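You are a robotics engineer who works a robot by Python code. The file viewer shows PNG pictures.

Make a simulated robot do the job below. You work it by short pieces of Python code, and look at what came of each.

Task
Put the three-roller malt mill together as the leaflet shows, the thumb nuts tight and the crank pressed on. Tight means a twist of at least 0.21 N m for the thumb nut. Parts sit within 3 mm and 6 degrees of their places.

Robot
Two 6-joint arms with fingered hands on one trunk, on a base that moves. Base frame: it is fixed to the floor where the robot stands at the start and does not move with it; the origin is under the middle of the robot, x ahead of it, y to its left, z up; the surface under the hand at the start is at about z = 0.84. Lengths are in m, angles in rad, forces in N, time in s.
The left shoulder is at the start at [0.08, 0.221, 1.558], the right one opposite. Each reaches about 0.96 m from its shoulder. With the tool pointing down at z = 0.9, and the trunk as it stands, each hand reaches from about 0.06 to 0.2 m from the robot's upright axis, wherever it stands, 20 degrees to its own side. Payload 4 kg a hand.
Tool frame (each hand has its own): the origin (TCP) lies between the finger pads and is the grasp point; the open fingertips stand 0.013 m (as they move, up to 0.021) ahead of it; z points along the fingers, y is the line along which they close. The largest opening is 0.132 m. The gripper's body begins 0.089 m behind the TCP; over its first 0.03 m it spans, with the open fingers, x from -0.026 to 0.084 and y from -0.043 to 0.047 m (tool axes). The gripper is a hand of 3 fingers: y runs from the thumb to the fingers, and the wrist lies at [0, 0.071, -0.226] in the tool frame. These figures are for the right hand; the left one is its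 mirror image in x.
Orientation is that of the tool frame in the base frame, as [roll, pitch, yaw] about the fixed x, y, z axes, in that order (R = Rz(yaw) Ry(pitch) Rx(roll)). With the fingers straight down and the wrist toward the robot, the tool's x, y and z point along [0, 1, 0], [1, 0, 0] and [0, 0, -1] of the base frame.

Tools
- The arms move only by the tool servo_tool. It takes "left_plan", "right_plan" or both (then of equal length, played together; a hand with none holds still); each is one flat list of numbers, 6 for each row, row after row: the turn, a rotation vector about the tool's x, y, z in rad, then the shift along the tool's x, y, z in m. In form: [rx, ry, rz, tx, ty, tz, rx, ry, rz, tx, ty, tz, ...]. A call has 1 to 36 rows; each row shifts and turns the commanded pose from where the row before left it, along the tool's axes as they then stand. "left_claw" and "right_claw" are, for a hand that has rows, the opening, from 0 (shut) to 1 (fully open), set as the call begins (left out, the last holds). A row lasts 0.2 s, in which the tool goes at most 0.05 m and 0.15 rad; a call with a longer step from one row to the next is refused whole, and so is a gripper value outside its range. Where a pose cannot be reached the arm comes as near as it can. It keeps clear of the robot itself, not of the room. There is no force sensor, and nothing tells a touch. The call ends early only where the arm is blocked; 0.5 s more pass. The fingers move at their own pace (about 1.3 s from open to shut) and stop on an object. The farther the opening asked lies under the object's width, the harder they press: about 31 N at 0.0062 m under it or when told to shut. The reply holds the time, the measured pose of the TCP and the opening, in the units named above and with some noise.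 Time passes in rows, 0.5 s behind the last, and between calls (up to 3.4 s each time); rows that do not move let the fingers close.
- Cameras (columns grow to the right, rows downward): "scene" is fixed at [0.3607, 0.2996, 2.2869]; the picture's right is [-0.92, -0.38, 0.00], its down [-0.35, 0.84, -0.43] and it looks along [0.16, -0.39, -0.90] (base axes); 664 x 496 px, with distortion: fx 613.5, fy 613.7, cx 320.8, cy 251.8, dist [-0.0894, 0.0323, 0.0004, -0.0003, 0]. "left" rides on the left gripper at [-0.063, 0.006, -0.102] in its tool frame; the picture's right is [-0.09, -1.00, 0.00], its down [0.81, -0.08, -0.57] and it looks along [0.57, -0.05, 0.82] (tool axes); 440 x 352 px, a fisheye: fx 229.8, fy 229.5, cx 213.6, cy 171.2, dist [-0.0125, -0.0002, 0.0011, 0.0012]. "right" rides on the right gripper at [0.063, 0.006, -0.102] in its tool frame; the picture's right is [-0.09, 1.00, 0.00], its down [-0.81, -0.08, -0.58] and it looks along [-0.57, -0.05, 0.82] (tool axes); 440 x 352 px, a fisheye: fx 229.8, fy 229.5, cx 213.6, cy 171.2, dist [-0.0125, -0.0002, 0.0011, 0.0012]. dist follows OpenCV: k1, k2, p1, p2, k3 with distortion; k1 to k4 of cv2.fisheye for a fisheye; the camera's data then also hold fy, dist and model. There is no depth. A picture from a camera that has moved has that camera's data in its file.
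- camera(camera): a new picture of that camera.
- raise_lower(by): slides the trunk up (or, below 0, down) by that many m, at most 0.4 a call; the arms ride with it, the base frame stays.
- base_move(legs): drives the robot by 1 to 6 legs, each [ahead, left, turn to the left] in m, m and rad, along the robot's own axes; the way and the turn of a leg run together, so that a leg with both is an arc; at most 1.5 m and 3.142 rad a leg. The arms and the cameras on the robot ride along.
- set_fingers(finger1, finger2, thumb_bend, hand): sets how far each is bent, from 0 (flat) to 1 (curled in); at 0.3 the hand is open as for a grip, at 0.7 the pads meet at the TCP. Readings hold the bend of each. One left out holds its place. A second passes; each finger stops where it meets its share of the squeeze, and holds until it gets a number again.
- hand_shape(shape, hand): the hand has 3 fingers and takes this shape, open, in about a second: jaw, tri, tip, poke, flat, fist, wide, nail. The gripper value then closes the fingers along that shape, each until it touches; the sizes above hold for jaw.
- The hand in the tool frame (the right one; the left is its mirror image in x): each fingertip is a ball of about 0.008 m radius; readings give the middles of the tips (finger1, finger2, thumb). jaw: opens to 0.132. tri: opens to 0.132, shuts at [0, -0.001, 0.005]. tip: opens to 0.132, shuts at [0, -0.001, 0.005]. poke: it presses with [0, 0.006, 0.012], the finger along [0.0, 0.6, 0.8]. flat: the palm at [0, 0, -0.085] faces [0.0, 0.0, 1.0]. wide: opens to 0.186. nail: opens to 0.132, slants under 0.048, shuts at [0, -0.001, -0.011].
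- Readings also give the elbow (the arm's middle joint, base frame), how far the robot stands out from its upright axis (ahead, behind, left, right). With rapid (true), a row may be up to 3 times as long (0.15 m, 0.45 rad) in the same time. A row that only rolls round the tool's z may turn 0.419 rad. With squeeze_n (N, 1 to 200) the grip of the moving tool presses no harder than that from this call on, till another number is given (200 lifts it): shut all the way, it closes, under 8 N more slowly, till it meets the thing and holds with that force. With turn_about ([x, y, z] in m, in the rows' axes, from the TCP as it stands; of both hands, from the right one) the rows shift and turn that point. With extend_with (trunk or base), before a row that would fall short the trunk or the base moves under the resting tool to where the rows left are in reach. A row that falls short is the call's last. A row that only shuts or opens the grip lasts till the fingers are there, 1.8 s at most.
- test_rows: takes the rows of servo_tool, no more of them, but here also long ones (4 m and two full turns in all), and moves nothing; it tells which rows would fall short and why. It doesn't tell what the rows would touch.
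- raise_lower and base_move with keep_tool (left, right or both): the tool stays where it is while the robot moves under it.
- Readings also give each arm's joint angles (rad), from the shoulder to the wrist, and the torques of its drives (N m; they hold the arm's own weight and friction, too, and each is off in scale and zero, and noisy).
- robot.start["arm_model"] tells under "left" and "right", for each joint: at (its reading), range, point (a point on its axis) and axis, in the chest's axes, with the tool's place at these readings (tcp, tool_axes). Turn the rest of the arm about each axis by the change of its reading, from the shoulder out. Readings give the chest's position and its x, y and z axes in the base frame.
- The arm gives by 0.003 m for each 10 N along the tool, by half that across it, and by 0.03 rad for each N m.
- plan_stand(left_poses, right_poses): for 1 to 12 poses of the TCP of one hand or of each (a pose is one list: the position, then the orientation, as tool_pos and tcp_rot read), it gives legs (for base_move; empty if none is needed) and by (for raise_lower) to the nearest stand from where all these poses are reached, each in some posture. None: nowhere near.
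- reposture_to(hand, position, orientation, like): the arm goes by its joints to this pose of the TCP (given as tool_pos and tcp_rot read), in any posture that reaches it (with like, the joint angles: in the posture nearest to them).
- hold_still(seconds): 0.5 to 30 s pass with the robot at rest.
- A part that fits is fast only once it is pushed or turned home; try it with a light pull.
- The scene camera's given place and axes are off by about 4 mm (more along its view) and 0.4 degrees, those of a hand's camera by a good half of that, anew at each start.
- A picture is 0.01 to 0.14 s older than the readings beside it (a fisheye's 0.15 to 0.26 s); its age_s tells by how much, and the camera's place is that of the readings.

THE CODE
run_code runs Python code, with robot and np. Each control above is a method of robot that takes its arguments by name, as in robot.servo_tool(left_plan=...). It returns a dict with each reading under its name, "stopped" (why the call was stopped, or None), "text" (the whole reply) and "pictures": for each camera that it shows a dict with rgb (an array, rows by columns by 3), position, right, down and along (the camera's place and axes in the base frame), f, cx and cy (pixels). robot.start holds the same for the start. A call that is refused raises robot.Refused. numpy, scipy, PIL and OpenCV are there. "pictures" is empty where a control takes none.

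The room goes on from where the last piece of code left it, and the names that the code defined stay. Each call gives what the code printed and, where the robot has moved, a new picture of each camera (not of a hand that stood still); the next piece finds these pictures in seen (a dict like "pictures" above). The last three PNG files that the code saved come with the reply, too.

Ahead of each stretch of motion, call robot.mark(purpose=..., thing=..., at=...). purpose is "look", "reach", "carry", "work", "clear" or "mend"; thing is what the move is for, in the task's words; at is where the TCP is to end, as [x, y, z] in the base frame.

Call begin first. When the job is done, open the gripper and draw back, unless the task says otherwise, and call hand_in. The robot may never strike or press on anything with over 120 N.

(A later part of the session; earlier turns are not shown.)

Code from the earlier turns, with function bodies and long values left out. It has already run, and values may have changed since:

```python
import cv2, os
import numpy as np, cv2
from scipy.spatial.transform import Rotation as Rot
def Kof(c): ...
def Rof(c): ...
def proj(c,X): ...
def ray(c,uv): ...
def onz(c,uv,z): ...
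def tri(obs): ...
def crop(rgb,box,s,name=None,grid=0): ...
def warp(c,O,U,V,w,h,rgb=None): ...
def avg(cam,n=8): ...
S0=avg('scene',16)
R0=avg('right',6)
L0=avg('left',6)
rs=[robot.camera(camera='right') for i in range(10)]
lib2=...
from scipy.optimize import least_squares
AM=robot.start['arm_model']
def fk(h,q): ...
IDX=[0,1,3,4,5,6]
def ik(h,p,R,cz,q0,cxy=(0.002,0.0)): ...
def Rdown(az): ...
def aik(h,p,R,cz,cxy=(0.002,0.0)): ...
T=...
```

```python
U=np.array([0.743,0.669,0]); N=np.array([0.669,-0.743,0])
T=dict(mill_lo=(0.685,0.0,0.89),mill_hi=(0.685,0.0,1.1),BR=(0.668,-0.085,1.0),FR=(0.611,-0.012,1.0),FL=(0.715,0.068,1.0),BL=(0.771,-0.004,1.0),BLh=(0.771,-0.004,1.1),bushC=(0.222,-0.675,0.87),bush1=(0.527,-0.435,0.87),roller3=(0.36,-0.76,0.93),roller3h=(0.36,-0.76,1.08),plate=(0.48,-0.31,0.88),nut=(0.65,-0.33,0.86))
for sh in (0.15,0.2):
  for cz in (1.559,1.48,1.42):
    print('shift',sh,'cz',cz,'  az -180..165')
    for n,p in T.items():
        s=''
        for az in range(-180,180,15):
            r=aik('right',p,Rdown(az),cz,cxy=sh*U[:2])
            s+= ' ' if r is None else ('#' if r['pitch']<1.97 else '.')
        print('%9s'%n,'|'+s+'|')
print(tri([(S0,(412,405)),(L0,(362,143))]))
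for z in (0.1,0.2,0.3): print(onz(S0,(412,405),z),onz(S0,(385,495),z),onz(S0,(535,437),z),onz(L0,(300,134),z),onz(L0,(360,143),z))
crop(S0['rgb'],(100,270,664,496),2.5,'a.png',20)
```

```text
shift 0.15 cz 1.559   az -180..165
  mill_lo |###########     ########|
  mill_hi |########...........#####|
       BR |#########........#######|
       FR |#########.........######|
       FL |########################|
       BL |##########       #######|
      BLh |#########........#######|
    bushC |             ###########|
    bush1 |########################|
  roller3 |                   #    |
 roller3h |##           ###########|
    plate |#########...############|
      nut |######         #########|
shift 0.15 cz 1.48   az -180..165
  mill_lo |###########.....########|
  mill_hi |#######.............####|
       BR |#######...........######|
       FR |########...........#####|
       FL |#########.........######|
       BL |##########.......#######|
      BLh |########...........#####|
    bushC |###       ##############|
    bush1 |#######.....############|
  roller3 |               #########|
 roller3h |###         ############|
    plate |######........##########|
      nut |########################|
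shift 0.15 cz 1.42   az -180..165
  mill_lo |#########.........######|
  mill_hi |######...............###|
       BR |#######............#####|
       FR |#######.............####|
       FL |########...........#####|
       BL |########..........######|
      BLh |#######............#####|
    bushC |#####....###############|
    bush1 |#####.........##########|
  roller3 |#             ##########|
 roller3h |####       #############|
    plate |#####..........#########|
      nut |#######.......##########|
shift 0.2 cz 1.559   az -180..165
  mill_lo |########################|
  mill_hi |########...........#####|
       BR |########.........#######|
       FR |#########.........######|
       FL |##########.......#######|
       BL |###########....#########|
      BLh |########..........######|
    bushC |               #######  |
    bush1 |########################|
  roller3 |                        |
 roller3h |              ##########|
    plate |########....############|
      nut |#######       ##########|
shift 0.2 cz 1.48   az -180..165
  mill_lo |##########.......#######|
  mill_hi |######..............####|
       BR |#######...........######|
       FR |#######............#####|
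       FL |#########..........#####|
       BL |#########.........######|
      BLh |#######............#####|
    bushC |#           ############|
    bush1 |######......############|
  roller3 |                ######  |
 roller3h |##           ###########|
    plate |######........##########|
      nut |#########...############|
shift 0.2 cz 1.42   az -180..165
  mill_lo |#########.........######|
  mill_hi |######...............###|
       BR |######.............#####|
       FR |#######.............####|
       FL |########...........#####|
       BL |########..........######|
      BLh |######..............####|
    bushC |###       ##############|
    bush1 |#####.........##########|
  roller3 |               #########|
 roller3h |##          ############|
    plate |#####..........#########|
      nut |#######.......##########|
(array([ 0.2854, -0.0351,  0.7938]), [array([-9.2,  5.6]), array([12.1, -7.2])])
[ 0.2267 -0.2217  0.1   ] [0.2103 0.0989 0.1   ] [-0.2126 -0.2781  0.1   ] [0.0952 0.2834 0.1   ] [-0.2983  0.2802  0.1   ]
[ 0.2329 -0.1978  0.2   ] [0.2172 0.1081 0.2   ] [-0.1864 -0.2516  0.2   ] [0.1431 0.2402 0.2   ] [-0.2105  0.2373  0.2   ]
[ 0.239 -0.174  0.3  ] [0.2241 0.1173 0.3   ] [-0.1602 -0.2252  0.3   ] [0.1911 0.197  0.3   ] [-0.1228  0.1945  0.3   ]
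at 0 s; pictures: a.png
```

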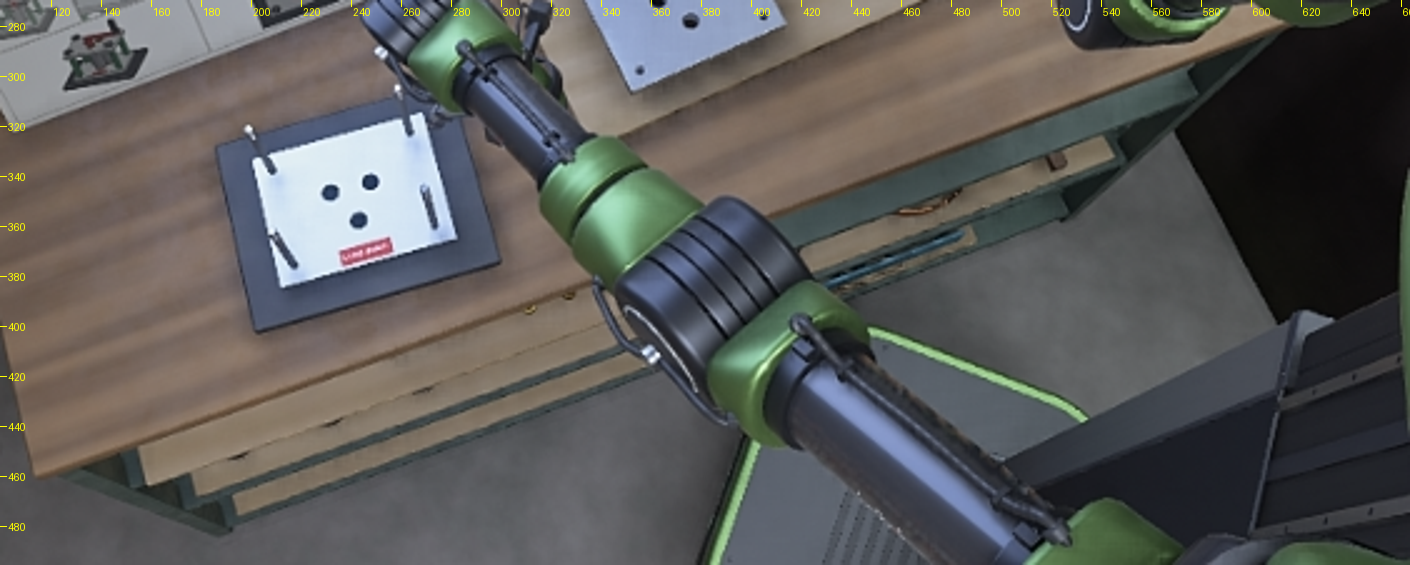

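```python
lib3=r'''
def pose(r,h): return np.array(r[h+'_tool_pos'],float), Rot.from_euler('xyz',r[h+'_tcp_rot']).as_matrix()
def eul(R): return Rot.from_matrix(R).as_euler('xyz').tolist()
'''
exec(lib3)
for h,c in (('left',L0),('right',R0)):
    p,R=pose(robot.start,h); print(h,R.T@(c['position']-p)); print(R.T@Rof(c))
pL,RL=pose(robot.start,'left'); tcL=RL.T@(L0['position']-pL); RcL=RL.T@Rof(L0)
SH=0.13*U[:2]
M=np.array([0.69,-0.005,0.95])
q0=np.array(robot.start['left_joint angles'])
for phi in (80,95,110):
  C=M+np.array([0.32*np.cos(np.radians(phi)),0.32*np.sin(np.radians(phi)),0.13])
  a=(M-C)/np.linalg.norm(M-C); a=a+np.array([0,0,-.1]); a/=np.linalg.norm(a)
  rgt=np.cross(a,[0,0,1.]); rgt/=np.linalg.norm(rgt); dn=np.cross(a,rgt)
  for roll in range(-180,180,30):
    Rc=np.array([rgt,dn,a]).T@Rot.from_euler('z',roll,degrees=True).as_matrix()
    R=Rc@RcL.T; p=C-R@tcL
    best=None
    for g in ([0,.5,0,1.2,0,-1.5,0],[0,.5,0,1.2,1,-1.5,2.3],[0,.5,0,1.2,-1,-1.5,-2.3],[0,.5,0,1.2,1,-1.5,-2.3],[0,.5,0,1.2,-1,-1.5,2.3]):
        q,e,pts=ik('left',p,R,1.45,g,SH)
        if e<1e-3 and q[5]<0: best=(q,pts); break
    if best: print(phi,roll,'tcp',p,'q',best[0].round(2),'elbow',best[1][3].round(2),'wrist',best[1][5].round(2))
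```

```text
left [-0.0625  0.0056 -0.1011]
[[-0.0913  0.8151  0.5721]
 [-0.9958 -0.0743 -0.0531]
 [-0.0008 -0.5745  0.8185]]
right [ 0.0624  0.0088 -0.1031]
[[-0.0934 -0.8152 -0.5716]
 [ 0.9956 -0.0773 -0.0524]
 [-0.0015 -0.574   0.8189]]
80 -150 tcp [0.7308 0.2082 1.0204] q [ 0.11  0.24  0.    1.66  1.01 -1.14  2.49] elbow [0.3  0.32 1.1 ] wrist [0.63 0.36 1.17]
80 -120 tcp [0.7331 0.2067 1.0225] q [ 0.19  0.2   0.    1.53  1.52 -1.22  1.77] elbow [0.28 0.33 1.09] wrist [0.62 0.4  1.11]
80 -90 tcp [0.7338 0.2051 1.0255] q [ 0.24  0.3   0.    1.23  1.84 -1.57  1.16] elbow [0.32 0.34 1.1 ] wrist [0.65 0.42 1.05]
80 120 tcp [0.7216 0.2086 1.0229] q [-0.01  0.8   0.    0.89  0.24 -1.75 -2.55] elbow [0.47 0.31 1.22] wrist [0.81 0.31 1.22]
80 150 tcp [0.7242 0.2093 1.0206] q [-0.    0.57  0.    1.34  0.35 -1.58 -2.84] elbow [0.41 0.31 1.16] wrist [0.74 0.31 1.23]
95 -180 tcp [0.6708 0.2116 1.0197] q [ 0.01  0.16  0.    1.9   0.38 -1.29 -2.93] elbow [0.27 0.31 1.09] wrist [0.59 0.32 1.22]
95 -150 tcp [0.6742 0.2115 1.0204] q [ 0.07 -0.    0.    1.97  0.76 -0.95  2.75] elbow [0.21 0.31 1.07] wrist [0.54 0.33 1.17]
95 -120 tcp [0.6768 0.2107 1.0225] q [ 0.16 -0.08  0.    1.87  1.42 -0.93  1.86] elbow [0.18 0.31 1.07] wrist [0.52 0.36 1.11]
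95 -90 tcp [0.678  0.2093 1.0255] q [ 0.24 -0.02  0.    1.63  1.84 -1.3   1.17] elbow [0.2  0.32 1.07] wrist [0.54 0.4  1.05]
95 -60 tcp [0.6773 0.2076 1.0285] q [ 0.27  0.15  0.    1.3   1.93 -1.77  0.67] elbow [0.26 0.33 1.08] wrist [0.59 0.42 1.01]
95 120 tcp [0.6653 0.2095 1.0229] q [ 0.03  0.52  0.    1.38  0.26 -1.9  -2.28] elbow [0.39 0.32 1.14] wrist [0.73 0.33 1.22]
95 150 tcp [0.6675 0.2108 1.0206] q [ 0.01  0.35  0.    1.69  0.26 -1.64 -2.57] elbow [0.34 0.31 1.11] wrist [0.66 0.31 1.23]
110 -180 tcp [0.6154 0.1992 1.0197] q [-0.09 -0.03  0.    2.14  0.1  -1.25 -2.6 ] elbow [0.2  0.31 1.07] wrist [0.51 0.28 1.22]
110 -120 tcp [0.6215 0.1999 1.0225] q [-0.01 -0.33  0.    2.09  1.26 -0.52  1.96] elbow [0.09 0.31 1.08] wrist [0.43 0.31 1.11]
110 -90 tcp [0.6229 0.1988 1.0255] q [ 0.13 -0.31  0.    1.89  1.89 -0.95  1.03] elbow [0.1  0.3  1.08] wrist [0.44 0.34 1.05]
110 -60 tcp [0.6227 0.1971 1.0285] q [ 0.24 -0.17  0.    1.64  1.95 -1.48  0.6 ] elbow [0.15 0.3  1.07] wrist [0.48 0.38 1.01]
110 -30 tcp [0.6209 0.1952 1.0307] q [ 0.28  0.03  0.    1.4   1.83 -1.91  0.19] elbow [0.22 0.32 1.08] wrist [0.54 0.41 0.99]
110 120 tcp [0.6106 0.1958 1.0229] q [ 0.03  0.29  0.    1.74  0.26 -1.96 -2.  ] elbow [0.32 0.31 1.1 ] wrist [0.64 0.33 1.22]
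110 150 tcp [0.6124 0.1977 1.0206] q [-0.04  0.15  0.    1.97  0.13 -1.67 -2.29] elbow [0.27 0.31 1.09] wrist [0.58 0.29 1.23]
at 0 s; pictures: none, as the robot has not moved
```

```python
D=[]
for i in range(4):
    r=robot.hold_still(seconds=0.5); c=robot.camera(camera='right')['pictures']['right']
    p,R=pose(r,'right')
    print(r['time_s'],p,np.array(r['right_tcp_rot']),c['position'],c['along'],r['robot x, y, heading'],r['chest position'],r['right_fingertips'], r['right_joint torques'])
print(r['text'])
```

```text
0.5 [ 0.2138 -0.6264  0.9408] [-3.139 -0.001  1.571] [ 0.2216 -0.5618  1.0428] [-0.0549 -0.5708 -0.8193] [0.0012, 0.0018, 0.002] [0.0039, -0.0037, 1.5589] [[0.0118, 0.0741, 0.0053], [-0.0117, 0.0739, 0.0052], [-0.0004, -0.0746, 0.0035]] [0.26, 11.81, 0.44, 6.46, -0.48, -0.35, 0.06]
1.0 [ 0.2148 -0.6251  0.9415] [-3.139 -0.001  1.571] [ 0.2214 -0.5609  1.0426] [-0.0551 -0.5721 -0.8184] [0.0012, 0.0018, 0.002] [0.0039, -0.0035, 1.5589] [[0.0118, 0.0741, 0.0053], [-0.0117, 0.0739, 0.0052], [-0.0004, -0.0746, 0.0035]] [0.3, 11.26, 0.25, 6.46, -0.41, -0.4, 0.06]
1.5 [ 0.2148 -0.6251  0.9414] [-3.139 -0.001  1.571] [ 0.2214 -0.561   1.0426] [-0.0551 -0.572  -0.8184] [0.0012, 0.0018, 0.002] [0.0039, -0.0036, 1.5589] [[0.0118, 0.0741, 0.0053], [-0.0117, 0.0739, 0.0052], [-0.0004, -0.0746, 0.0035]] [0.34, 11.27, -0.04, 7.22, -0.45, -0.44, 0.1]
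2.0 [ 0.2148 -0.6251  0.9414] [-3.139 -0.001  1.571] [ 0.2214 -0.561   1.0426] [-0.055  -0.572  -0.8184] [0.0012, 0.0018, 0.002] [0.0039, -0.0036, 1.5589] [[0.0118, 0.0741, 0.0053], [-0.0117, 0.0739, 0.0052], [-0.0004, -0.0746, 0.0035]] [0.06, 11.17, 0.6, 6.28, -0.43, -0.41, 0.12]
time_s: 2.0
left_tool_pos: [0.5628, -0.0803, 0.9858]
left_tcp_rot: [-3.141, -0.001, 1.572]
left_grip_width: 0.1319
left_shape: jaw
left_bend: [0.3, 0.3, 0.3]
left_fingertips: [[-0.0118, 0.0738, 0.0051], [0.0115, 0.0744, 0.0051], [0.0, -0.0751, 0.0035]]
left_joint angles: [-0.499, 0.85, 0.0, 0.454, 0.333, -1.922, 0.513]
left_joint torques: [-1.41, 21.93, -2.72, 5.58, 0.07, -0.33, -0.12]
left_elbow: [0.3523, 0.0741, 1.3396]
right_tool_pos: [0.2148, -0.6251, 0.9414]
right_tcp_rot: [-3.139, -0.001, 1.571]
right_grip_width: 0.132
right_shape: jaw
right_bend: [0.3, 0.3, 0.3]
right_fingertips: [[0.0118, 0.0741, 0.0053], [-0.0117, 0.0739, 0.0052], [-0.0004, -0.0746, 0.0035]]
right_joint angles: [1.103, 0.188, 0.0, 1.41, -0.648, -1.887, -1.218]
right_joint torques: [0.06, 11.17, 0.6, 6.28, -0.43, -0.41, 0.12]
right_elbow: [0.1258, -0.3187, 1.2]
trunk travel left (down, up): [-0.811, 0.029]
robot x, y, heading: [0.0012, 0.0018, 0.002]
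stands out: [0.699, 0.29, 0.315, 0.675]
chest position: [0.0039, -0.0036, 1.5589]
chest axes: [[1.0, 0.0, -0.0024], [0.0, 1.0, 0.0018], [0.0024, -0.0018, 1.0]]
at 2 s; pictures: scene
```

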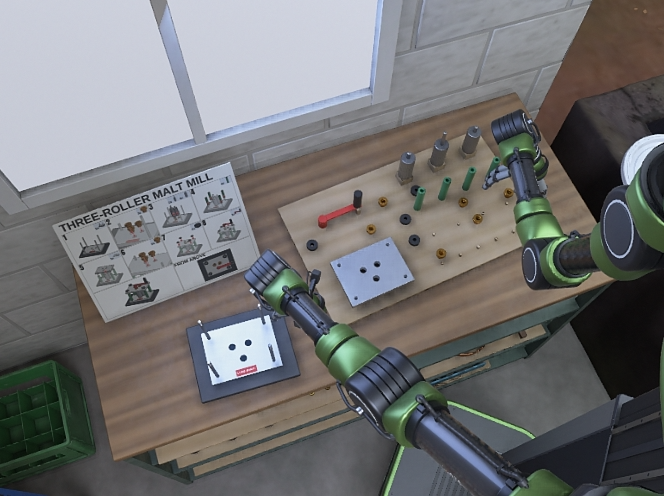

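```python
R1=avg('right',6); L1=avg('left',6); last=r
def gray(c): return cv2.cvtColor(np.clip(c['rgb'],0,255).astype(np.uint8),cv2.COLOR_RGB2GRAY)
pts=np.float32([(293,23),(348,69),(226.7,154),(219,122),(162,41),(128,93),(82,95),(313,237.5),(340,120),(95,160)])
p1,st,err=cv2.calcOpticalFlowPyrLK(gray(R0),gray(R1),pts.reshape(-1,1,2),None,winSize=(21,21),maxLevel=1)
zs=[.87,.87,.87,.86,.86,.86,.85,.945,.936,.936]
for a,b,z in zip(pts,p1.reshape(-1,2),zs):
    print(a,b-a,proj(R1,onz(R0,a,z))-a)
for h,c in (('left',L1),('right',R1)):
    p,R=pose(r,h); print(h,R.T@(c['position']-p), Rot.from_matrix(R.T@Rof(c)).as_rotvec())
for h,c in (('left',L0),('right',R0)):
    p,R=pose(robot.start,h); print(h,R.T@(c['position']-p), Rot.from_matrix(R.T@Rof(c)).as_rotvec())
print(open('now.json').read()[:1500]); print(os.listdir('pics')[:10])
```

```text
[293.  23.] [0.2396 0.3931] [ 2.3951 -0.1148]
[348.  69.] [0.1934 0.3096] [2.2663 0.4633]
[226.7 154. ] [-0.3127  0.4844] [1.3733 0.5249]
[219. 122.] [-0.1178 -0.0206] [1.4177 0.2844]
[162.  41.] [0.1104 0.4447] [ 1.1809 -0.5641]
[128.  93.] [0.4446 0.584 ] [ 0.698 -0.191]
[82. 95.] [0.4364 0.0907] [ 0.2674 -0.2939]
[313.  237.5] [0.0794 0.4396] [1.742  1.3303]
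[340. 120.] [0.1637 0.2449] [2.9918 1.0935]
[ 95. 160.] [-0.0485 -0.1905] [0.406  0.6898]
left [-0.0626  0.0058 -0.101 ] [-0.462   0.5094 -1.604 ]
right [ 0.0642  0.0064 -0.1012] [-0.4631 -0.5081  1.6052]
left [-0.0625  0.0056 -0.1011] [-0.462   0.5076 -1.6046]
right [ 0.0624  0.0088 -0.1031] [-0.463  -0.5061  1.6074]
{"scene": "pics/048_scene", "right": "pics/048_right", "left": "pics/048_left"}
['001_scene.png', '021_right.json', '015_scene.json', '001_right.png', '025_left.png', '060_left.json', '043_right.json', '024_left.png', '049_right.json', '058_left.png']
at 2 s; pictures: none, as the robot has not moved
```

```python
lib4=r'''
CMD={}; LOG=[]; ST={}
def slerp(R0,R1,t): return R0@Rot.from_rotvec(t*Rot.from_matrix(R0.T@R1).as_rotvec()).as_matrix()
def dense(start,wps,blend=0.02):
    P=[start[0]]; Rs=[start[1]]
    for p,R in wps:
        p=np.array(p,float); R=Rs[-1] if R is None else R
        p0,R0=P[-1],Rs[-1]
        L=max(np.linalg.norm(p-p0),Rot.from_matrix(R0.T@R).magnitude()/3)
        n=max(2,int(np.ceil(L/0.001)))
        for i in range(1,n+1): P.append(p0+(p-p0)*i/n); Rs.append(slerp(R0,R,i/n))
    P=np.array(P); Q=Rot.from_matrix(np.array(Rs)).as_quat()
    for i in range(1,len(Q)):
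        if Q[i]@Q[i-1]<0: Q[i]*=-1
    X=np.c_[P,Q]; k=int(blend/0.001)
    if len(wps)>1 and k>0:
        Y=X.copy()
        for i in range(len(X)):
            m=min(k,i,len(X)-1-i); Y[i]=X[i-m:i+m+1].mean(0)
        X=Y
    return X
def sample(X,v,n=None,w=0.14):
    ds=np.maximum(np.linalg.norm(np.diff(X[:,:3],axis=0),axis=1)/v,(Rot.from_quat(X[:-1,3:]).inv()*Rot.from_quat(X[1:,3:])).magnitude()/w)+1e-9
    s=np.r_[0,np.cumsum(ds)]
    def prof(n):
        i=np.arange(n); return np.minimum(1,np.minimum((i+1)/2.5,(n-i)/3.0))
    if n is None:
        n=1
        while prof(n).sum()<s[-1]: n+=1
    c=np.cumsum(prof(n)); c=c/c[-1]*s[-1]
    Y=np.stack([np.interp(c,s,X[:,j]) for j in range(7)],1)
    return [(y[:3],Rot.from_quat(y[3:]).as_matrix()) for y in Y]
def torows(start,ps):
    rows=[]; p0,R0=start
    for p,R in ps:
        rows+=list(Rot.from_matrix(R0.T@R).as_rotvec())+list(R0.T@(p-p0)); p0,R0=p,R
    return [float(x) for x in rows]
def report(r,hs=('right',)):
    for h in hs:
        p,R=pose(r,h); e=(p-CMD[h][0])*1000; er=Rot.from_matrix(R@CMD[h][1].T).as_rotvec()
        print('t%.1f'%r['time_s'],h,p,'err mm',e.round(1),'rot',er.round(3),'w',r[h+'_grip_width'],'q',r[h+'_joint angles'],'stopped',r['stopped'])
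def send(plans,claws={},quiet=False,**kw):
    a=dict(kw)
    for h,ps in plans.items():
        a[h+'_plan']=torows(CMD[h],ps)
        if claws.get(h) is not None: a[h+'_claw']=float(claws[h])
    r=robot.servo_tool(**a); ST['r']=r
    for h,ps in plans.items(): CMD[h]=ps[-1]
    LOG.append((dict(CMD),{k:v for k,v in r.items() if k!='pictures'}))
    if not quiet: report(r,list(plans))
    if r['stopped']: print(r['text']); raise RuntimeError('stopped: '+str(r['stopped']))
    return r
def go(wps,claw=None,v=0.045,h='right',blend=0.02,test=False,hold=0,**kw):
    ps=sample(dense(CMD[h],wps,blend),v); ps+= [ps[-1]]*hold
    if test:
        t=robot.test_rows(**{h+'_plan':torows(CMD[h],ps)}); print(len(ps),t['text']); return t
    return send({h:ps},{h:claw},**kw)
def grip(claw,h='right',**kw): return send({h:[CMD[h]]},{h:claw},**kw)
def mark(purpose,thing,at): robot.mark(purpose=purpose,thing=thing,at=[float(x) for x in at])
'''
open('lib4.py','w').write(lib4); exec(lib4)
CMD['left']=(np.array([0.5626,-0.0802,0.986]),pose(last,'left')[1]); CMD['right']=(np.array([0.2141,-0.6249,0.9411]),pose(last,'right')[1])
phi=90; C=M+np.array([0.32*np.cos(np.radians(phi)),0.32*np.sin(np.radians(phi)),0.12])
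a=(M-C)/np.linalg.norm(M-C); rgt=np.cross(a,[0,0,1.]); rgt/=np.linalg.norm(rgt); dn=np.cross(a,rgt)
Rc=np.array([rgt,dn,a]).T@Rot.from_euler('z',-110,degrees=True).as_matrix()
RLo=Rc@RcL.T; pLo=C-RLo@tcL
print(pLo,RLo,ik('left',pLo,RLo,1.45,[0.24,0,0,1.6,1.8,-1.3,1.2],SH))
DZ=0.11; sh3=np.r_[SH,0]
wl=[(CMD['left'][0]+[0,0,0.085],None),(pLo-sh3+[0,0,DZ],RLo)]
wr=[(CMD['right'][0]+[0,0,0.075],None),(np.array([0.525,-0.44,0.97])-sh3+[0,0,DZ],Rdown(75))]
XL=dense(CMD['left'],wl); XR=dense(CMD['right'],wr)
n=max(len(sample(XL,.045)),len(sample(XR,.045))); pl=sample(XL,.045,n); pr=sample(XR,.045,n)
print(n,robot.test_rows(left_plan=torows(CMD['left'],pl),right_plan=torows(CMD['right'],pr))['text'])
for p,R in pl: print(p, min((p+R@[0,s*0.084,0.013])[2] for s in (-1,1)).round(3))
```

```text
[0.6962 0.2047 1.0259] [[-0.7972 -0.2708  0.5396]
 [-0.6034  0.3872 -0.6971]
 [-0.0202 -0.8813 -0.472 ]] (array([ 0.2054,  0.0205,  0.    ,  1.6423,  1.7527, -1.1234,  1.5559]), np.float64(2.1952017345060235e-09), array([[0.1727, 0.3108, 1.5535],
       [0.1729, 0.3105, 1.4499],
       [0.1755, 0.3108, 1.3375],
       [0.2185, 0.3191, 1.0758],
       [0.3286, 0.3421, 1.0483],
       [0.5553, 0.3894, 1.0701],
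       [0.5964, 0.3345, 1.0845]]))
21 left hand would fall short: row 2, 3, 4, 6 (row 2: joint 5 at its end (1 is at the shoulder); short by 0.034 m and 0.0 rad; another posture of the arm reaches the last pose; with extend_with the robot looks for a place from which the rows are in reach)
right hand would fall short: row 4 (row 4: joint 5 at its end (1 is at the shoulder); short by 0.021 m and 0.035 rad; another posture of the arm reaches the last pose; with extend_with the robot looks for a place from which the rows are in reach)
left fingertips at the last pose, as now bent (base frame): [[0.589, 0.151, 1.07], [0.57, 0.137, 1.069], [0.619, 0.087, 1.201]]
right fingertips at the last pose, as now bent (base frame): [[0.435, -0.451, 1.077], [0.459, -0.457, 1.077], [0.408, -0.598, 1.078]]
[ 0.5626 -0.0802  1.0033] 0.99
[ 0.5626 -0.0802  1.0379] 1.025
[ 0.5636 -0.0751  1.0727] 1.058
[ 0.5657 -0.0637  1.0764] 1.059
[ 0.5678 -0.0524  1.0801] 1.059
[ 0.5699 -0.041   1.0838] 1.059
[ 0.572  -0.0297  1.0876] 1.058
[ 0.5742 -0.0184  1.0913] 1.057
[ 0.5763 -0.007   1.095 ] 1.056
[0.5784 0.0043 1.0987] 1.054
[0.5805 0.0157 1.1025] 1.053
[0.5827 0.027  1.1062] 1.052
[0.5848 0.0383 1.1099] 1.051
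[0.5869 0.0497 1.1136] 1.05
[0.589  0.061  1.1173] 1.05
[0.5911 0.0723 1.1211] 1.05
[0.5933 0.0837 1.1248] 1.051
[0.5954 0.095  1.1285] 1.052
[0.5975 0.1064 1.1322] 1.053
[0.5989 0.1139 1.1347] 1.055
[0.5996 0.1177 1.1359] 1.056
at 2 s; pictures: scene
```

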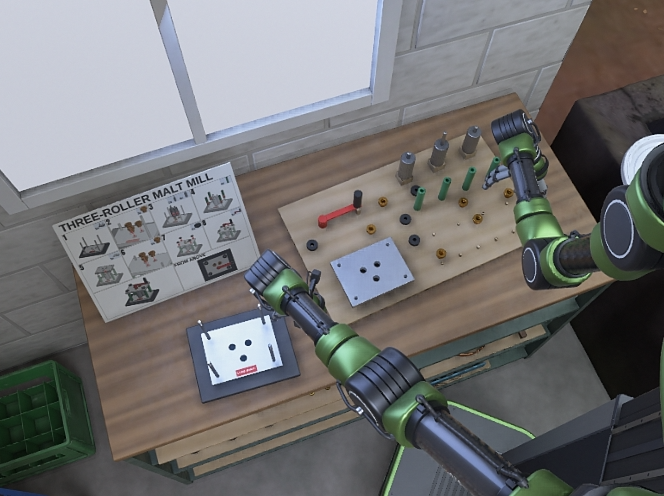

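```python
def chk(h,ps,cz,cxy,q0,show=True):
    q=np.array(q0); out=[]
    for p,R in ps:
        q,e,pts=ik(h,p,R,cz,q,cxy); out.append((q,e,pts))
        if show: print(p.round(3),q.round(2),'e%.4f'%e,'elb z %.2f'%pts[3][2],'tips',(p+R@[0,0.084,0.013]).round(3),(p+R@[0,-0.084,0.013]).round(3))
    return out
pl1=pLo-sh3+[0,0,DZ]; pr1=np.array([0.525,-0.44,0.97])-sh3+[0,0,DZ]
wl=[(CMD['left'][0]+[-0.012,0.0,0.03],slerp(CMD['left'][1],RLo,0.12)),(CMD['left'][0]+[-0.012,0.03,0.075],slerp(CMD['left'][1],RLo,0.33)),(pl1,RLo)]
wr=[(CMD['right'][0]+[0,0,0.04],Rdown(3)),(CMD['right'][0]+[0.02,0.008,0.075],Rdown(20)),(pr1,Rdown(75))]
XL=dense(CMD['left'],wl); XR=dense(CMD['right'],wr)
n=max(len(sample(XL,.045)),len(sample(XR,.045))); pl=sample(XL,.045,n); pr=sample(XR,.045,n)
print(n,robot.test_rows(left_plan=torows(CMD['left'],pl),right_plan=torows(CMD['right'],pr))['text'])
_=chk('left',pl,1.5589,(0.004,-0.0036),last['left_joint angles']); _=chk('right',pr,1.5589,(0.004,-0.0036),last['right_joint angles'])
```

```text
19 left hand would fall short: row 3, 4, 5, 6, 7 (row 3: joint 5 at its end (1 is at the shoulder); short by 0.017 m and 0.14 rad; another posture of the arm reaches the last pose; with extend_with the robot looks for a place from which the rows are in reach)
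left fingertips at the last pose, as now bent (base frame): [[0.589, 0.151, 1.07], [0.57, 0.137, 1.069], [0.62, 0.087, 1.201]]
right fingertips at the last pose, as now bent (base frame): [[0.436, -0.451, 1.077], [0.459, -0.457, 1.077], [0.409, -0.598, 1.078]]
[ 0.56  -0.08   0.992] [-0.48  0.82  0.    0.51  0.38 -1.94  0.55] e0.0000 elb z 1.33 tips [ 0.644 -0.077  0.978] [ 0.476 -0.084  0.98 ]
[ 0.556 -0.08   1.003] [-0.46  0.74  0.    0.69  0.49 -2.01  0.64] e0.0000 elb z 1.31 tips [ 0.638 -0.07   0.987] [ 0.472 -0.093  0.994]
[ 0.551 -0.079  1.018] [-0.42  0.7   0.    0.78  0.62 -2.01  0.74] e0.0080 elb z 1.30 tips [ 0.631 -0.06   0.997] [ 0.469 -0.101  1.012]
[ 0.551 -0.071  1.03 ] [-0.38  0.64  0.    0.9   0.74 -2.01  0.84] e0.0115 elb z 1.28 tips [ 0.628 -0.045  1.006] [ 0.472 -0.102  1.029]
[ 0.551 -0.062  1.043] [-0.33  0.57  0.    1.03  0.86 -2.01  0.95] e0.0095 elb z 1.26 tips [ 0.624 -0.03   1.014] [ 0.476 -0.103  1.047]
[ 0.551 -0.054  1.055] [-0.28  0.51  0.    1.15  0.98 -2.01  1.05] e0.0021 elb z 1.25 tips [ 0.619 -0.016  1.021] [ 0.481 -0.102  1.065]
[ 0.553 -0.043  1.064] [-0.22  0.47  0.    1.22  1.07 -1.98  1.12] e0.0000 elb z 1.24 tips [0.615 0.001 1.026] [ 0.49  -0.097  1.08 ]
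[ 0.557 -0.028  1.071] [-0.17  0.43  0.    1.27  1.16 -1.93  1.18] e0.0000 elb z 1.23 tips [0.613 0.019 1.027] [ 0.501 -0.088  1.092]
[ 0.561 -0.013  1.077] [-0.11  0.38  0.    1.31  1.24 -1.88  1.23] e0.0000 elb z 1.23 tips [0.61  0.036 1.029] [ 0.513 -0.078  1.105]
[0.566 0.001 1.084] [-0.06  0.34  0.    1.35  1.32 -1.82  1.28] e0.0000 elb z 1.22 tips [0.607 0.053 1.03 ] [ 0.526 -0.066  1.117]
[0.57  0.016 1.09 ] [-0.01  0.3   0.    1.39  1.39 -1.75  1.32] e0.0000 elb z 1.21 tips [0.604 0.068 1.032] [ 0.539 -0.053  1.129]
[0.574 0.03  1.097] [ 0.04  0.26  0.    1.43  1.45 -1.68  1.36] e0.0000 elb z 1.21 tips [0.6   0.081 1.034] [ 0.552 -0.039  1.141]
[0.578 0.045 1.103] [ 0.08  0.22  0.    1.47  1.51 -1.61  1.4 ] e0.0000 elb z 1.20 tips [0.596 0.094 1.036] [ 0.566 -0.023  1.153]
[0.583 0.059 1.11 ] [ 0.12  0.18  0.    1.5   1.57 -1.53  1.43] e0.0000 elb z 1.20 tips [0.593 0.105 1.039] [ 0.579 -0.006  1.165]
[0.587 0.074 1.116] [ 0.15  0.13  0.    1.54  1.62 -1.44  1.47] e0.0000 elb z 1.19 tips [0.59  0.116 1.042] [0.593 0.013 1.175]
[0.591 0.089 1.123] [ 0.18  0.09  0.    1.58  1.67 -1.34  1.5 ] e0.0000 elb z 1.19 tips [0.587 0.125 1.046] [0.606 0.033 1.186]
[0.595 0.103 1.129] [ 0.2   0.05  0.    1.62  1.71 -1.24  1.53] e0.0000 elb z 1.19 tips [0.585 0.134 1.051] [0.618 0.054 1.195]
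[0.598 0.113 1.134] [ 0.21  0.03  0.    1.64  1.74 -1.17  1.55] e0.0000 elb z 1.18 tips [0.584 0.139 1.054] [0.626 0.069 1.201]
[0.6   0.118 1.136] [ 0.22  0.01  0.    1.66  1.75 -1.13  1.56] e0.0000 elb z 1.18 tips [0.584 0.141 1.056] [0.629 0.076 1.204]
[ 0.214 -0.625  0.951] [ 1.1   0.19  0.    1.43 -0.66 -1.9  -1.24] e0.0000 elb z 1.20 tips [ 0.298 -0.624  0.938] [ 0.13  -0.626  0.938]
[ 0.214 -0.625  0.972] [ 1.1   0.18  0.    1.5  -0.68 -1.93 -1.31] e0.0000 elb z 1.20 tips [ 0.298 -0.621  0.959] [ 0.131 -0.628  0.959]
[ 0.219 -0.623  0.989] [ 1.08  0.17  0.    1.56 -0.7  -1.93 -1.39] e0.0000 elb z 1.20 tips [ 0.302 -0.613  0.976] [ 0.135 -0.633  0.976]
[ 0.224 -0.621  0.999] [ 1.07  0.16  0.    1.6  -0.71 -1.91 -1.46] e0.0000 elb z 1.20 tips [ 0.306 -0.604  0.986] [ 0.142 -0.638  0.986]
[ 0.229 -0.619  1.008] [ 1.05  0.15  0.    1.64 -0.72 -1.9  -1.53] e0.0000 elb z 1.19 tips [ 0.31  -0.596  0.995] [ 0.149 -0.642  0.995]
[ 0.237 -0.615  1.016] [ 1.03  0.14  0.    1.68 -0.73 -1.88 -1.59] e0.0000 elb z 1.19 tips [ 0.316 -0.586  1.003] [ 0.159 -0.645  1.003]
[ 0.252 -0.609  1.022] [ 0.99  0.13  0.    1.71 -0.73 -1.87 -1.64] e0.0000 elb z 1.19 tips [ 0.328 -0.573  1.009] [ 0.176 -0.644  1.009]
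[ 0.268 -0.601  1.027] [ 0.95  0.13  0.    1.73 -0.73 -1.86 -1.68] e0.0000 elb z 1.19 tips [ 0.341 -0.56   1.014] [ 0.195 -0.643  1.014]
[ 0.284 -0.594  1.033] [ 0.9   0.13  0.    1.74 -0.73 -1.85 -1.72] e0.0000 elb z 1.19 tips [ 0.354 -0.547  1.02 ] [ 0.215 -0.641  1.02 ]
[ 0.3   -0.586  1.038] [ 0.86  0.13  0.    1.76 -0.73 -1.83 -1.76] e0.0000 elb z 1.19 tips [ 0.366 -0.534  1.025] [ 0.235 -0.639  1.025]
[ 0.316 -0.579  1.043] [ 0.82  0.13  0.    1.77 -0.73 -1.82 -1.79] e0.0000 elb z 1.19 tips [ 0.377 -0.521  1.03 ] [ 0.255 -0.636  1.03 ]
[ 0.332 -0.571  1.048] [ 0.78  0.13  0.    1.78 -0.72 -1.81 -1.83] e0.0000 elb z 1.19 tips [ 0.389 -0.509  1.035] [ 0.276 -0.634  1.035]
[ 0.348 -0.564  1.054] [ 0.74  0.14  0.    1.79 -0.72 -1.79 -1.87] e0.0000 elb z 1.19 tips [ 0.4   -0.498  1.041] [ 0.297 -0.631  1.041]
[ 0.364 -0.557  1.059] [ 0.71  0.14  0.    1.8  -0.71 -1.78 -1.91] e0.0000 elb z 1.19 tips [ 0.41  -0.486  1.046] [ 0.318 -0.627  1.046]
[ 0.38  -0.549  1.064] [ 0.67  0.15  0.    1.8  -0.7  -1.76 -1.95] e0.0000 elb z 1.20 tips [ 0.421 -0.475  1.051] [ 0.34  -0.623  1.051]
[ 0.396 -0.542  1.069] [ 0.64  0.16  0.    1.81 -0.69 -1.74 -1.99] e0.0000 elb z 1.20 tips [ 0.431 -0.465  1.056] [ 0.362 -0.619  1.056]
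[ 0.412 -0.534  1.075] [ 0.61  0.18  0.    1.81 -0.68 -1.73 -2.03] e0.0000 elb z 1.20 tips [ 0.44  -0.455  1.062] [ 0.384 -0.614  1.062]
[ 0.423 -0.529  1.078] [ 0.58  0.19  0.    1.8  -0.67 -1.71 -2.06] e0.0000 elb z 1.20 tips [ 0.447 -0.449  1.065] [ 0.399 -0.61   1.065]
[ 0.428 -0.527  1.08 ] [ 0.57  0.19  0.    1.8  -0.67 -1.71 -2.08] e0.0000 elb z 1.20 tips [ 0.45  -0.446  1.067] [ 0.407 -0.608  1.067]
at 2 s; pictures: scene
```

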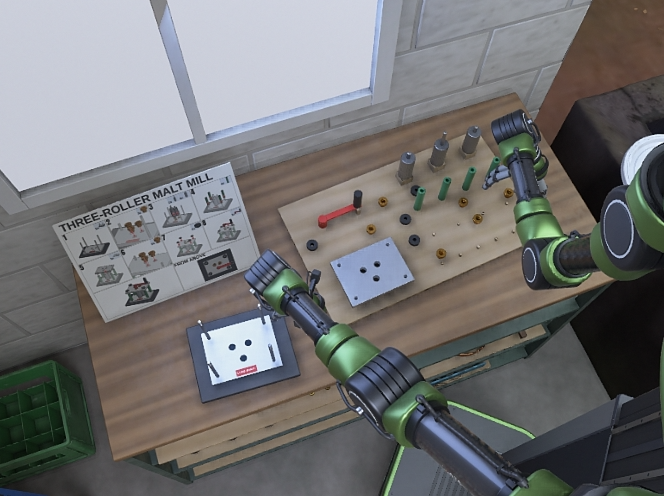

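```python
Rt=Rot.from_rotvec([0,-0.22,0]).as_matrix()@CMD['left'][1]
wl=[(CMD['left'][0]+[-0.008,0.0,0.045],Rt),(CMD['left'][0]+[-0.008,0.03,0.10],slerp(Rt,RLo,0.25)),(pl1,RLo)]
XL=dense(CMD['left'],wl)
n=max(len(sample(XL,.045)),len(sample(XR,.045))); pl=sample(XL,.045,n); pr=sample(XR,.045,n)
t=robot.test_rows(left_plan=torows(CMD['left'],pl),right_plan=torows(CMD['right'],pr))['text']; print(n,t)
o=chk('left',pl,1.5589,(0.004,-0.0036),last['left_joint angles'])
if 'short' not in t:
    mark('reach','bush',pr1)
    r=send({'left':pl,'right':pr},{'right':0.40})
    print(r['text']); print(r['pictures'].keys())
```

```text
21 left hand would fall short: row 2, 3, 4, 5, 6 (row 2: joint 5 at its end (1 is at the shoulder); short by 0.023 m and 0.105 rad; another posture of the arm reaches the last pose; with extend_with the robot looks for a place from which the rows are in reach)
left fingertips at the last pose, as now bent (base frame): [[0.59, 0.151, 1.07], [0.57, 0.137, 1.069], [0.619, 0.087, 1.202]]
right fingertips at the last pose, as now bent (base frame): [[0.435, -0.451, 1.076], [0.459, -0.457, 1.076], [0.408, -0.598, 1.077]]
[ 0.561 -0.08   0.997] [-0.51  0.75  0.    0.69  0.33 -2.    0.56] e0.0000 elb z 1.31 tips [ 0.645 -0.08   0.989] [ 0.477 -0.08   0.98 ]
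[ 0.557 -0.08   1.019] [-0.54  0.65  0.    0.91  0.29 -2.01  0.61] e0.0149 elb z 1.28 tips [ 0.642 -0.08   1.02 ] [ 0.476 -0.08   0.993]
[ 0.555 -0.075  1.041] [-0.51  0.57  0.    1.09  0.37 -2.01  0.7 ] e0.0250 elb z 1.26 tips [ 0.639 -0.067  1.044] [ 0.475 -0.083  1.013]
[ 0.555 -0.068  1.053] [-0.47  0.54  0.    1.17  0.49 -2.01  0.79] e0.0274 elb z 1.26 tips [ 0.638 -0.052  1.052] [ 0.475 -0.087  1.029]
[ 0.555 -0.061  1.066] [-0.42  0.5   0.    1.26  0.61 -2.01  0.88] e0.0263 elb z 1.25 tips [ 0.636 -0.037  1.06 ] [ 0.477 -0.09   1.046]
[ 0.555 -0.055  1.078] [-0.37  0.47  0.    1.34  0.73 -2.01  0.98] e0.0216 elb z 1.24 tips [ 0.633 -0.023  1.067] [ 0.48  -0.092  1.064]
[ 0.556 -0.046  1.087] [-0.32  0.44  0.    1.4   0.84 -2.01  1.06] e0.0127 elb z 1.24 tips [ 0.63  -0.007  1.07 ] [ 0.485 -0.092  1.079]
[ 0.559 -0.033  1.091] [-0.25  0.42  0.    1.43  0.94 -2.01  1.12] e0.0001 elb z 1.23 tips [0.628 0.011 1.068] [ 0.493 -0.087  1.09 ]
[ 0.563 -0.021  1.095] [-0.2   0.39  0.    1.45  1.03 -1.96  1.18] e0.0000 elb z 1.23 tips [0.626 0.028 1.066] [ 0.502 -0.08   1.1  ]
[ 0.566 -0.008  1.099] [-0.14  0.36  0.    1.47  1.12 -1.9   1.22] e0.0000 elb z 1.22 tips [0.623 0.045 1.063] [ 0.513 -0.073  1.111]
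[0.569 0.005 1.102] [-0.09  0.33  0.    1.49  1.2  -1.85  1.27] e0.0000 elb z 1.22 tips [0.619 0.06  1.061] [ 0.523 -0.064  1.122]
[0.573 0.017 1.106] [-0.04  0.3   0.    1.51  1.27 -1.78  1.31] e0.0000 elb z 1.21 tips [0.615 0.073 1.058] [ 0.535 -0.054  1.133]
[0.576 0.03  1.11 ] [ 0.01  0.26  0.    1.53  1.35 -1.72  1.35] e0.0000 elb z 1.21 tips [0.61  0.086 1.056] [ 0.547 -0.043  1.144]
[0.579 0.042 1.113] [ 0.05  0.23  0.    1.54  1.41 -1.65  1.38] e0.0000 elb z 1.20 tips [0.606 0.097 1.054] [ 0.559 -0.03   1.154]
[0.583 0.055 1.117] [ 0.09  0.19  0.    1.56  1.48 -1.58  1.42] e0.0000 elb z 1.20 tips [0.602 0.107 1.053] [ 0.571 -0.015  1.164]
[0.586 0.067 1.121] [ 0.13  0.16  0.    1.57  1.54 -1.5   1.45] e0.0000 elb z 1.19 tips [0.597 0.116 1.052] [0.584 0.001 1.173]
[0.59  0.08  1.125] [ 0.16  0.12  0.    1.59  1.59 -1.42  1.48] e0.0000 elb z 1.19 tips [0.593 0.124 1.052] [0.596 0.018 1.182]
[0.593 0.093 1.128] [ 0.18  0.08  0.    1.61  1.65 -1.33  1.51] e0.0000 elb z 1.19 tips [0.589 0.13  1.052] [0.608 0.036 1.19 ]
[0.596 0.105 1.132] [ 0.2   0.05  0.    1.63  1.7  -1.23  1.54] e0.0000 elb z 1.19 tips [0.586 0.136 1.054] [0.619 0.056 1.197]
[0.599 0.114 1.135] [ 0.21  0.02  0.    1.65  1.73 -1.17  1.55] e0.0000 elb z 1.18 tips [0.585 0.14  1.055] [0.626 0.069 1.202]
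[0.6   0.118 1.136] [ 0.22  0.01  0.    1.66  1.75 -1.13  1.56] e0.0000 elb z 1.18 tips [0.584 0.141 1.056] [0.629 0.076 1.204]
at 2 s; pictures: scene
```

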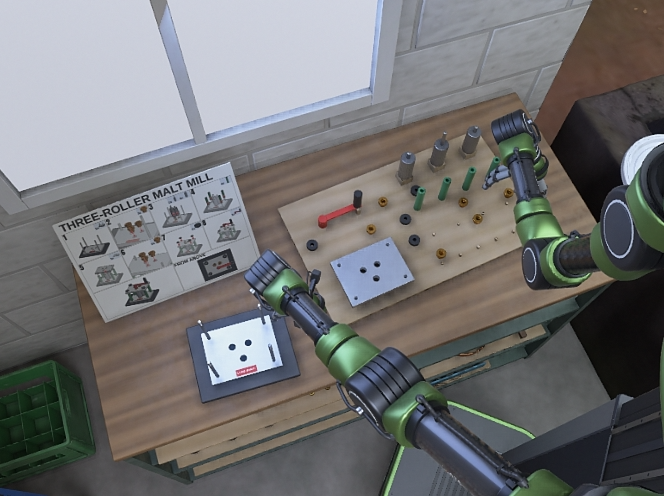

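```python
qa=np.array(last['left_joint angles']); off=np.array([0.004,-0.0036,1.5589])
qb,_,_=ik('left',pl1,RLo,1.5589,[0.22,0,0,1.66,1.75,-1.13,1.56],off[:2])
rods=np.array([(0.668,-0.085),(0.612,-0.012),(0.715,0.068),(0.771,-0.004)])
def orth(R): u,s,vt=np.linalg.svd(R); return u@vt
ea=CMD['left'][0]-(fk('left',qa)[0]+off)
wl=[]
for t in np.linspace(0,1,13)[1:]:
    q=qa+(qb-qa)*t; q[1]+=0.17*np.sin(np.pi*t**0.7)
    p,R,_=fk('left',q); wl.append((p+off+ea*(1-t),orth(R)))
wl[-1]=(pl1,RLo)
XL=dense(CMD['left'],wl,0.01)
n=max(len(sample(XL,.045)),len(sample(XR,.045))); pl=sample(XL,.045,n); pr=sample(XR,.045,n)
t=robot.test_rows(left_plan=torows(CMD['left'],pl),right_plan=torows(CMD['right'],pr))['text']; print(n,t)
for p,R in pl:
    tp=[p+R@v for v in ([0.012,0.074,0.005],[-0.012,0.074,0.005],[0,-0.075,0.004])]
    d=min(np.hypot(np.linalg.norm(x[:2]-rr),max(0,x[2]-1.0)) for x in tp for rr in rods)
    print(p.round(3),tp[0].round(3),'clear %.3f'%(d-0.012))
```

```text
20 every row is in reach
left fingertips at the last pose, as now bent (base frame): [[0.589, 0.151, 1.07], [0.57, 0.137, 1.069], [0.619, 0.087, 1.201]]
right fingertips at the last pose, as now bent (base frame): [[0.435, -0.451, 1.077], [0.459, -0.457, 1.077], [0.408, -0.598, 1.078]]
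[ 0.576 -0.083  0.996] [ 0.649 -0.068  0.992] clear 0.007
[ 0.602 -0.089  1.015] [ 0.675 -0.069  1.013] clear 0.008
[ 0.631 -0.092  1.034] [ 0.701 -0.064  1.034] clear 0.040
[ 0.654 -0.09   1.048] [ 0.72  -0.055  1.048] clear 0.065
[ 0.672 -0.083  1.058] [ 0.733 -0.04   1.056] clear 0.065
[ 0.686 -0.074  1.067] [ 0.743 -0.025  1.062] clear 0.059
[ 0.698 -0.063  1.073] [ 0.748 -0.008  1.064] clear 0.057
[ 0.704 -0.049  1.078] [0.748 0.01  1.064] clear 0.057
[ 0.707 -0.034  1.081] [0.744 0.028 1.062] clear 0.062
[ 0.707 -0.019  1.084] [0.737 0.045 1.058] clear 0.054
[ 0.703 -0.002  1.086] [0.726 0.062 1.054] clear 0.043
[0.697 0.014 1.088] [0.712 0.077 1.05 ] clear 0.038
[0.688 0.03  1.091] [0.696 0.09  1.046] clear 0.042
[0.677 0.046 1.094] [0.677 0.102 1.044] clear 0.055
[0.664 0.061 1.099] [0.658 0.111 1.044] clear 0.069
[0.65  0.076 1.105] [0.637 0.12  1.045] clear 0.086
[0.634 0.09  1.114] [0.616 0.126 1.05 ] clear 0.107
[0.617 0.104 1.124] [0.594 0.131 1.058] clear 0.128
[0.605 0.113 1.132] [0.58  0.134 1.065] clear 0.144
[0.6   0.118 1.136] [0.573 0.136 1.068] clear 0.151
at 2 s; pictures: scene
```

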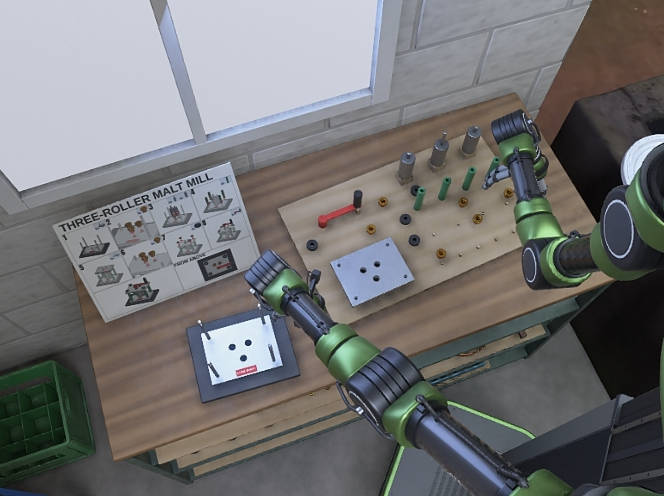

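```python
p0=CMD['left'][0]
wl=[(p0+[0,-0.005,0.03],Rdown(17)),(p0+[0,0.005,0.085],Rdown(55)),(pl1,RLo)]
XL=dense(CMD['left'],wl)
n=max(len(sample(XL,.045)),len(sample(XR,.045))); pl=sample(XL,.045,n); pr=sample(XR,.045,n)
t=robot.test_rows(left_plan=torows(CMD['left'],pl),right_plan=torows(CMD['right'],pr))['text']; print(n,t)
dm=1
for p,R in pl:
    tp=[p+R@v for v in ([0.012,0.074,0.005],[-0.012,0.074,0.005],[0,-0.075,0.004])]
    dm=min(dm,min(np.hypot(np.linalg.norm(x[:2]-rr),max(0,x[2]-1.0)) for x in tp for rr in rods)-0.012)
print(dm)
if 'short' not in t and dm>0.015:
    mark('reach','bush',pr1)
    r=send({'left':pl,'right':pr},{'right':0.40})
    print(r['text']); print(r['pictures'].keys())
```

```text
21 every row is in reach
left fingertips at the last pose, as now bent (base frame): [[0.589, 0.151, 1.07], [0.57, 0.137, 1.069], [0.62, 0.087, 1.201]]
right fingertips at the last pose, as now bent (base frame): [[0.435, -0.451, 1.076], [0.459, -0.457, 1.076], [0.408, -0.598, 1.077]]
0.018507371827971415
t7.6 left [0.5969 0.1188 1.1358] err mm [-2.7  1.1 -0.1] rot [-0.004  0.003 -0.003] w 0.1319 q [0.22, 0.003, 0.0, 1.669, 1.754, -1.136, 1.571] stopped None
t7.6 right [ 0.4284 -0.5255  1.0809] err mm [-0.   1.5  0.9] rot [-0.005 -0.003  0.002] w 0.0526 q [0.572, 0.185, 0.0, 1.826, -0.667, -1.712, -2.082] stopped None
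time_s: 7.6
left_tool_pos: [0.5969, 0.1188, 1.1358]
left_tcp_rot: [-2.061, 0.015, -2.497]
left_grip_width: 0.1319
left_shape: jaw
left_bend: [0.3, 0.3, 0.3]
left_fingertips: [[-0.0118, 0.0738, 0.0051], [0.0115, 0.0744, 0.0051], [0.0, -0.0751, 0.0035]]
left_joint angles: [0.22, 0.003, 0.0, 1.669, 1.754, -1.136, 1.571]
left_joint torques: [-1.38, 8.12, -3.18, 7.09, 0.78, 0.11, -0.12]
left_elbow: [0.1209, 0.2286, 1.1858]
right_tool_pos: [0.4284, -0.5255, 1.0809]
right_tcp_rot: [-3.138, 0.004, 2.882]
right_grip_width: 0.0526
right_shape: jaw
right_bend: [0.54, 0.54, 0.54]
right_fingertips: [[0.0115, 0.0343, 0.0054], [-0.0117, 0.0335, 0.0048], [0.0001, -0.0353, 0.0041]]
right_joint angles: [0.572, 0.185, 0.0, 1.826, -0.667, -1.712, -2.082]
right_joint torques: [1.05, 10.58, 0.29, 7.01, -0.34, -0.07, 0.06]
right_elbow: [0.1699, -0.2788, 1.2012]
left joints allow a turn about the tool's z of: [1.92, -1.047]
right joints allow a turn about the tool's z of: [0.524, -0.873]
trunk travel left (down, up): [-0.811, 0.029]
robot x, y, heading: [0.0012, 0.0018, 0.002]
stands out: [0.633, 0.29, 0.364, 0.597]
chest position: [0.0018, -0.0007, 1.5568]
chest axes: [[1.0, 0.0, -0.0019], [0.0, 1.0, 0.0005], [0.0019, -0.0005, 1.0]]
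dict_keys([])
at 8 s; pictures: scene, right, left
```

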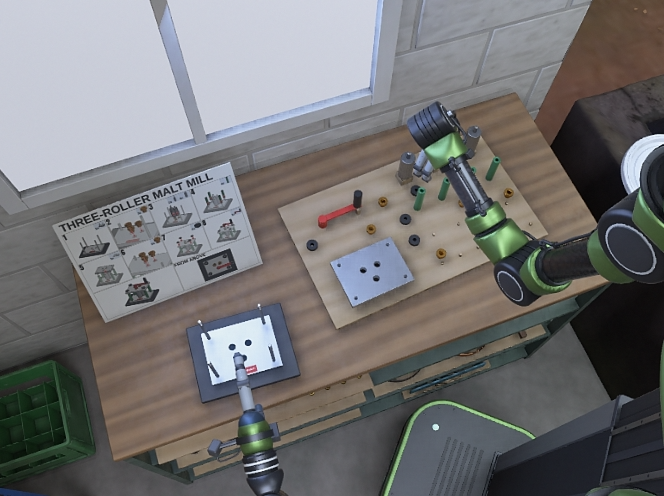

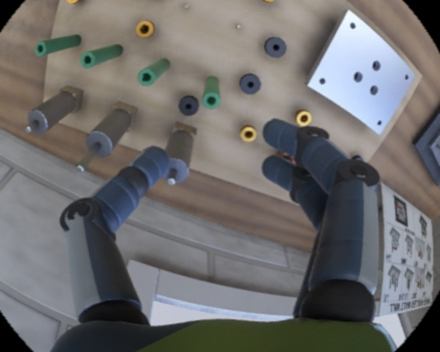

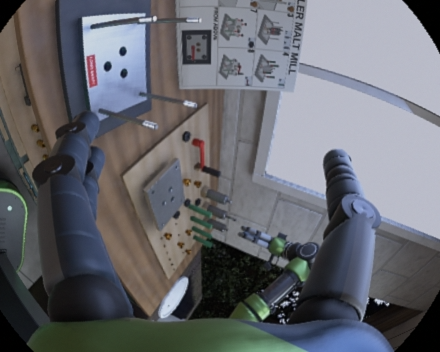

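```python
R2=avg('right',6); L2=avg('left',6); S2=avg('scene',8); r2=r
mark('reach','bush',[0.525,-0.44,1.08])
r=robot.base_move(legs=[[float(SH[0]),float(SH[1]),0.0]]); print(r['text']); r3=r
R3=avg('right',6); L3=avg('left',6); S3=avg('scene',8)
```

```text
time_s: 9.7
left_tool_pos: [0.6918, 0.2038, 1.1368]
left_tcp_rot: [-2.061, 0.017, -2.498]
left_grip_width: 0.1319
left_shape: jaw
left_bend: [0.3, 0.3, 0.3]
left_fingertips: [[-0.0118, 0.0738, 0.0051], [0.0115, 0.0744, 0.0051], [0.0, -0.0751, 0.0035]]
left_joint angles: [0.222, 0.003, 0.0, 1.67, 1.754, -1.138, 1.573]
left_joint torques: [-2.03, 9.81, -2.66, 6.29, 0.81, 0.23, -0.21]
left_elbow: [0.216, 0.3159, 1.1835]
right_tool_pos: [0.5196, -0.4403, 1.081]
right_tcp_rot: [-3.14, -0.001, 2.877]
right_grip_width: 0.0526
right_shape: jaw
right_bend: [0.54, 0.54, 0.54]
right_fingertips: [[0.0115, 0.0343, 0.0054], [-0.0117, 0.0335, 0.0048], [0.0001, -0.0353, 0.0041]]
right_joint angles: [0.574, 0.187, 0.0, 1.824, -0.667, -1.716, -2.084]
right_joint torques: [-0.03, 12.02, 0.76, 6.73, -0.52, 0.04, 0.11]
right_elbow: [0.2647, -0.1923, 1.1977]
trunk travel left (down, up): [-0.811, 0.029]
robot x, y, heading: [0.0934, 0.0874, -0.004]
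stands out: [0.632, 0.29, 0.363, 0.598]
chest position: [0.0961, 0.0853, 1.5579]
chest axes: [[1.0, -0.0033, -0.0006], [0.0033, 1.0, 0.0014], [0.0006, -0.0014, 1.0]]
at 10 s; pictures: scene, right, left
```

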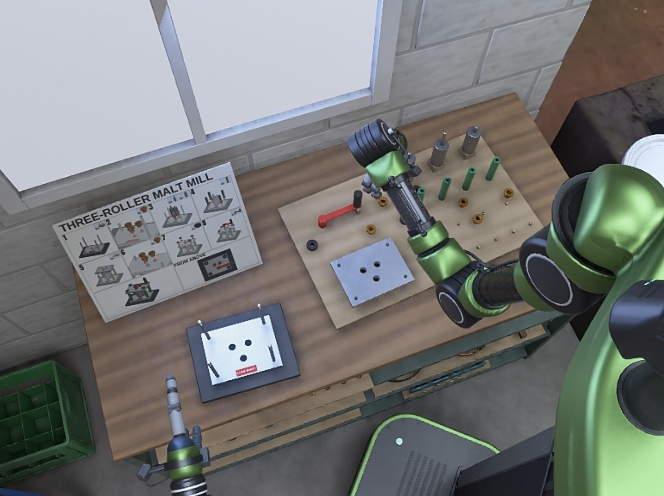

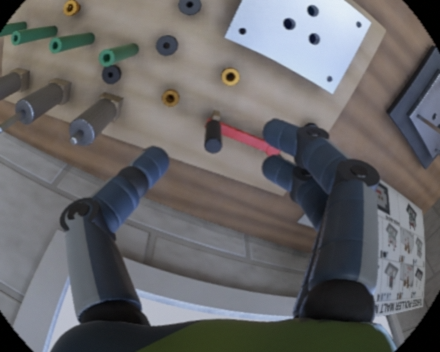

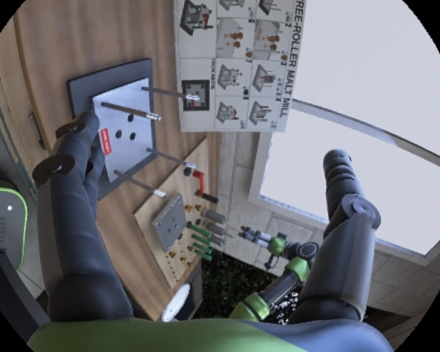

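```python
mark('reach','bush',[0.52,-0.44,0.97])
r=robot.raise_lower(by=-0.11); print(r['text']); r4=r
R4=avg('right',6); L4=avg('left',6); S4=avg('scene',8)
crop(R2['rgb'],(0,0,440,200),3.5,'a.png',20); crop(R3['rgb'],(0,0,440,200),3.5,'b.png',20); crop(R4['rgb'],(0,0,440,260),3.5,'c.png',20)
```

```text
time_s: 11.5
left_tool_pos: [0.6908, 0.2039, 1.0276]
left_tcp_rot: [-2.061, 0.015, -2.499]
left_grip_width: 0.1319
left_shape: jaw
left_bend: [0.3, 0.3, 0.3]
left_fingertips: [[-0.0118, 0.0738, 0.0051], [0.0115, 0.0744, 0.0051], [0.0, -0.0751, 0.0035]]
left_joint angles: [0.223, 0.003, 0.0, 1.674, 1.754, -1.14, 1.574]
left_joint torques: [-1.32, 8.36, -2.89, 6.96, 0.8, 0.18, -0.21]
left_elbow: [0.2154, 0.3169, 1.0722]
right_tool_pos: [0.5202, -0.4396, 0.9733]
right_tcp_rot: [-3.138, -0.001, 2.877]
right_grip_width: 0.0526
right_shape: jaw
right_bend: [0.54, 0.54, 0.54]
right_fingertips: [[0.0115, 0.0343, 0.0054], [-0.0117, 0.0335, 0.0048], [0.0001, -0.0353, 0.0041]]
right_joint angles: [0.574, 0.187, 0.0, 1.827, -0.667, -1.717, -2.086]
right_joint torques: [0.81, 11.2, 0.31, 6.69, -0.45, -0.02, 0.08]
right_elbow: [0.2638, -0.1945, 1.086]
trunk travel left (down, up): [-0.701, 0.139]
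robot x, y, heading: [0.0935, 0.0875, -0.004]
stands out: [0.633, 0.29, 0.365, 0.597]
chest position: [0.0977, 0.0859, 1.4477]
chest axes: [[1.0, -0.0032, -0.0022], [0.0032, 1.0, 0.0005], [0.0022, -0.0005, 1.0]]
at 12 s; pictures: scene, right, left, a.png, b.png, c.png
```

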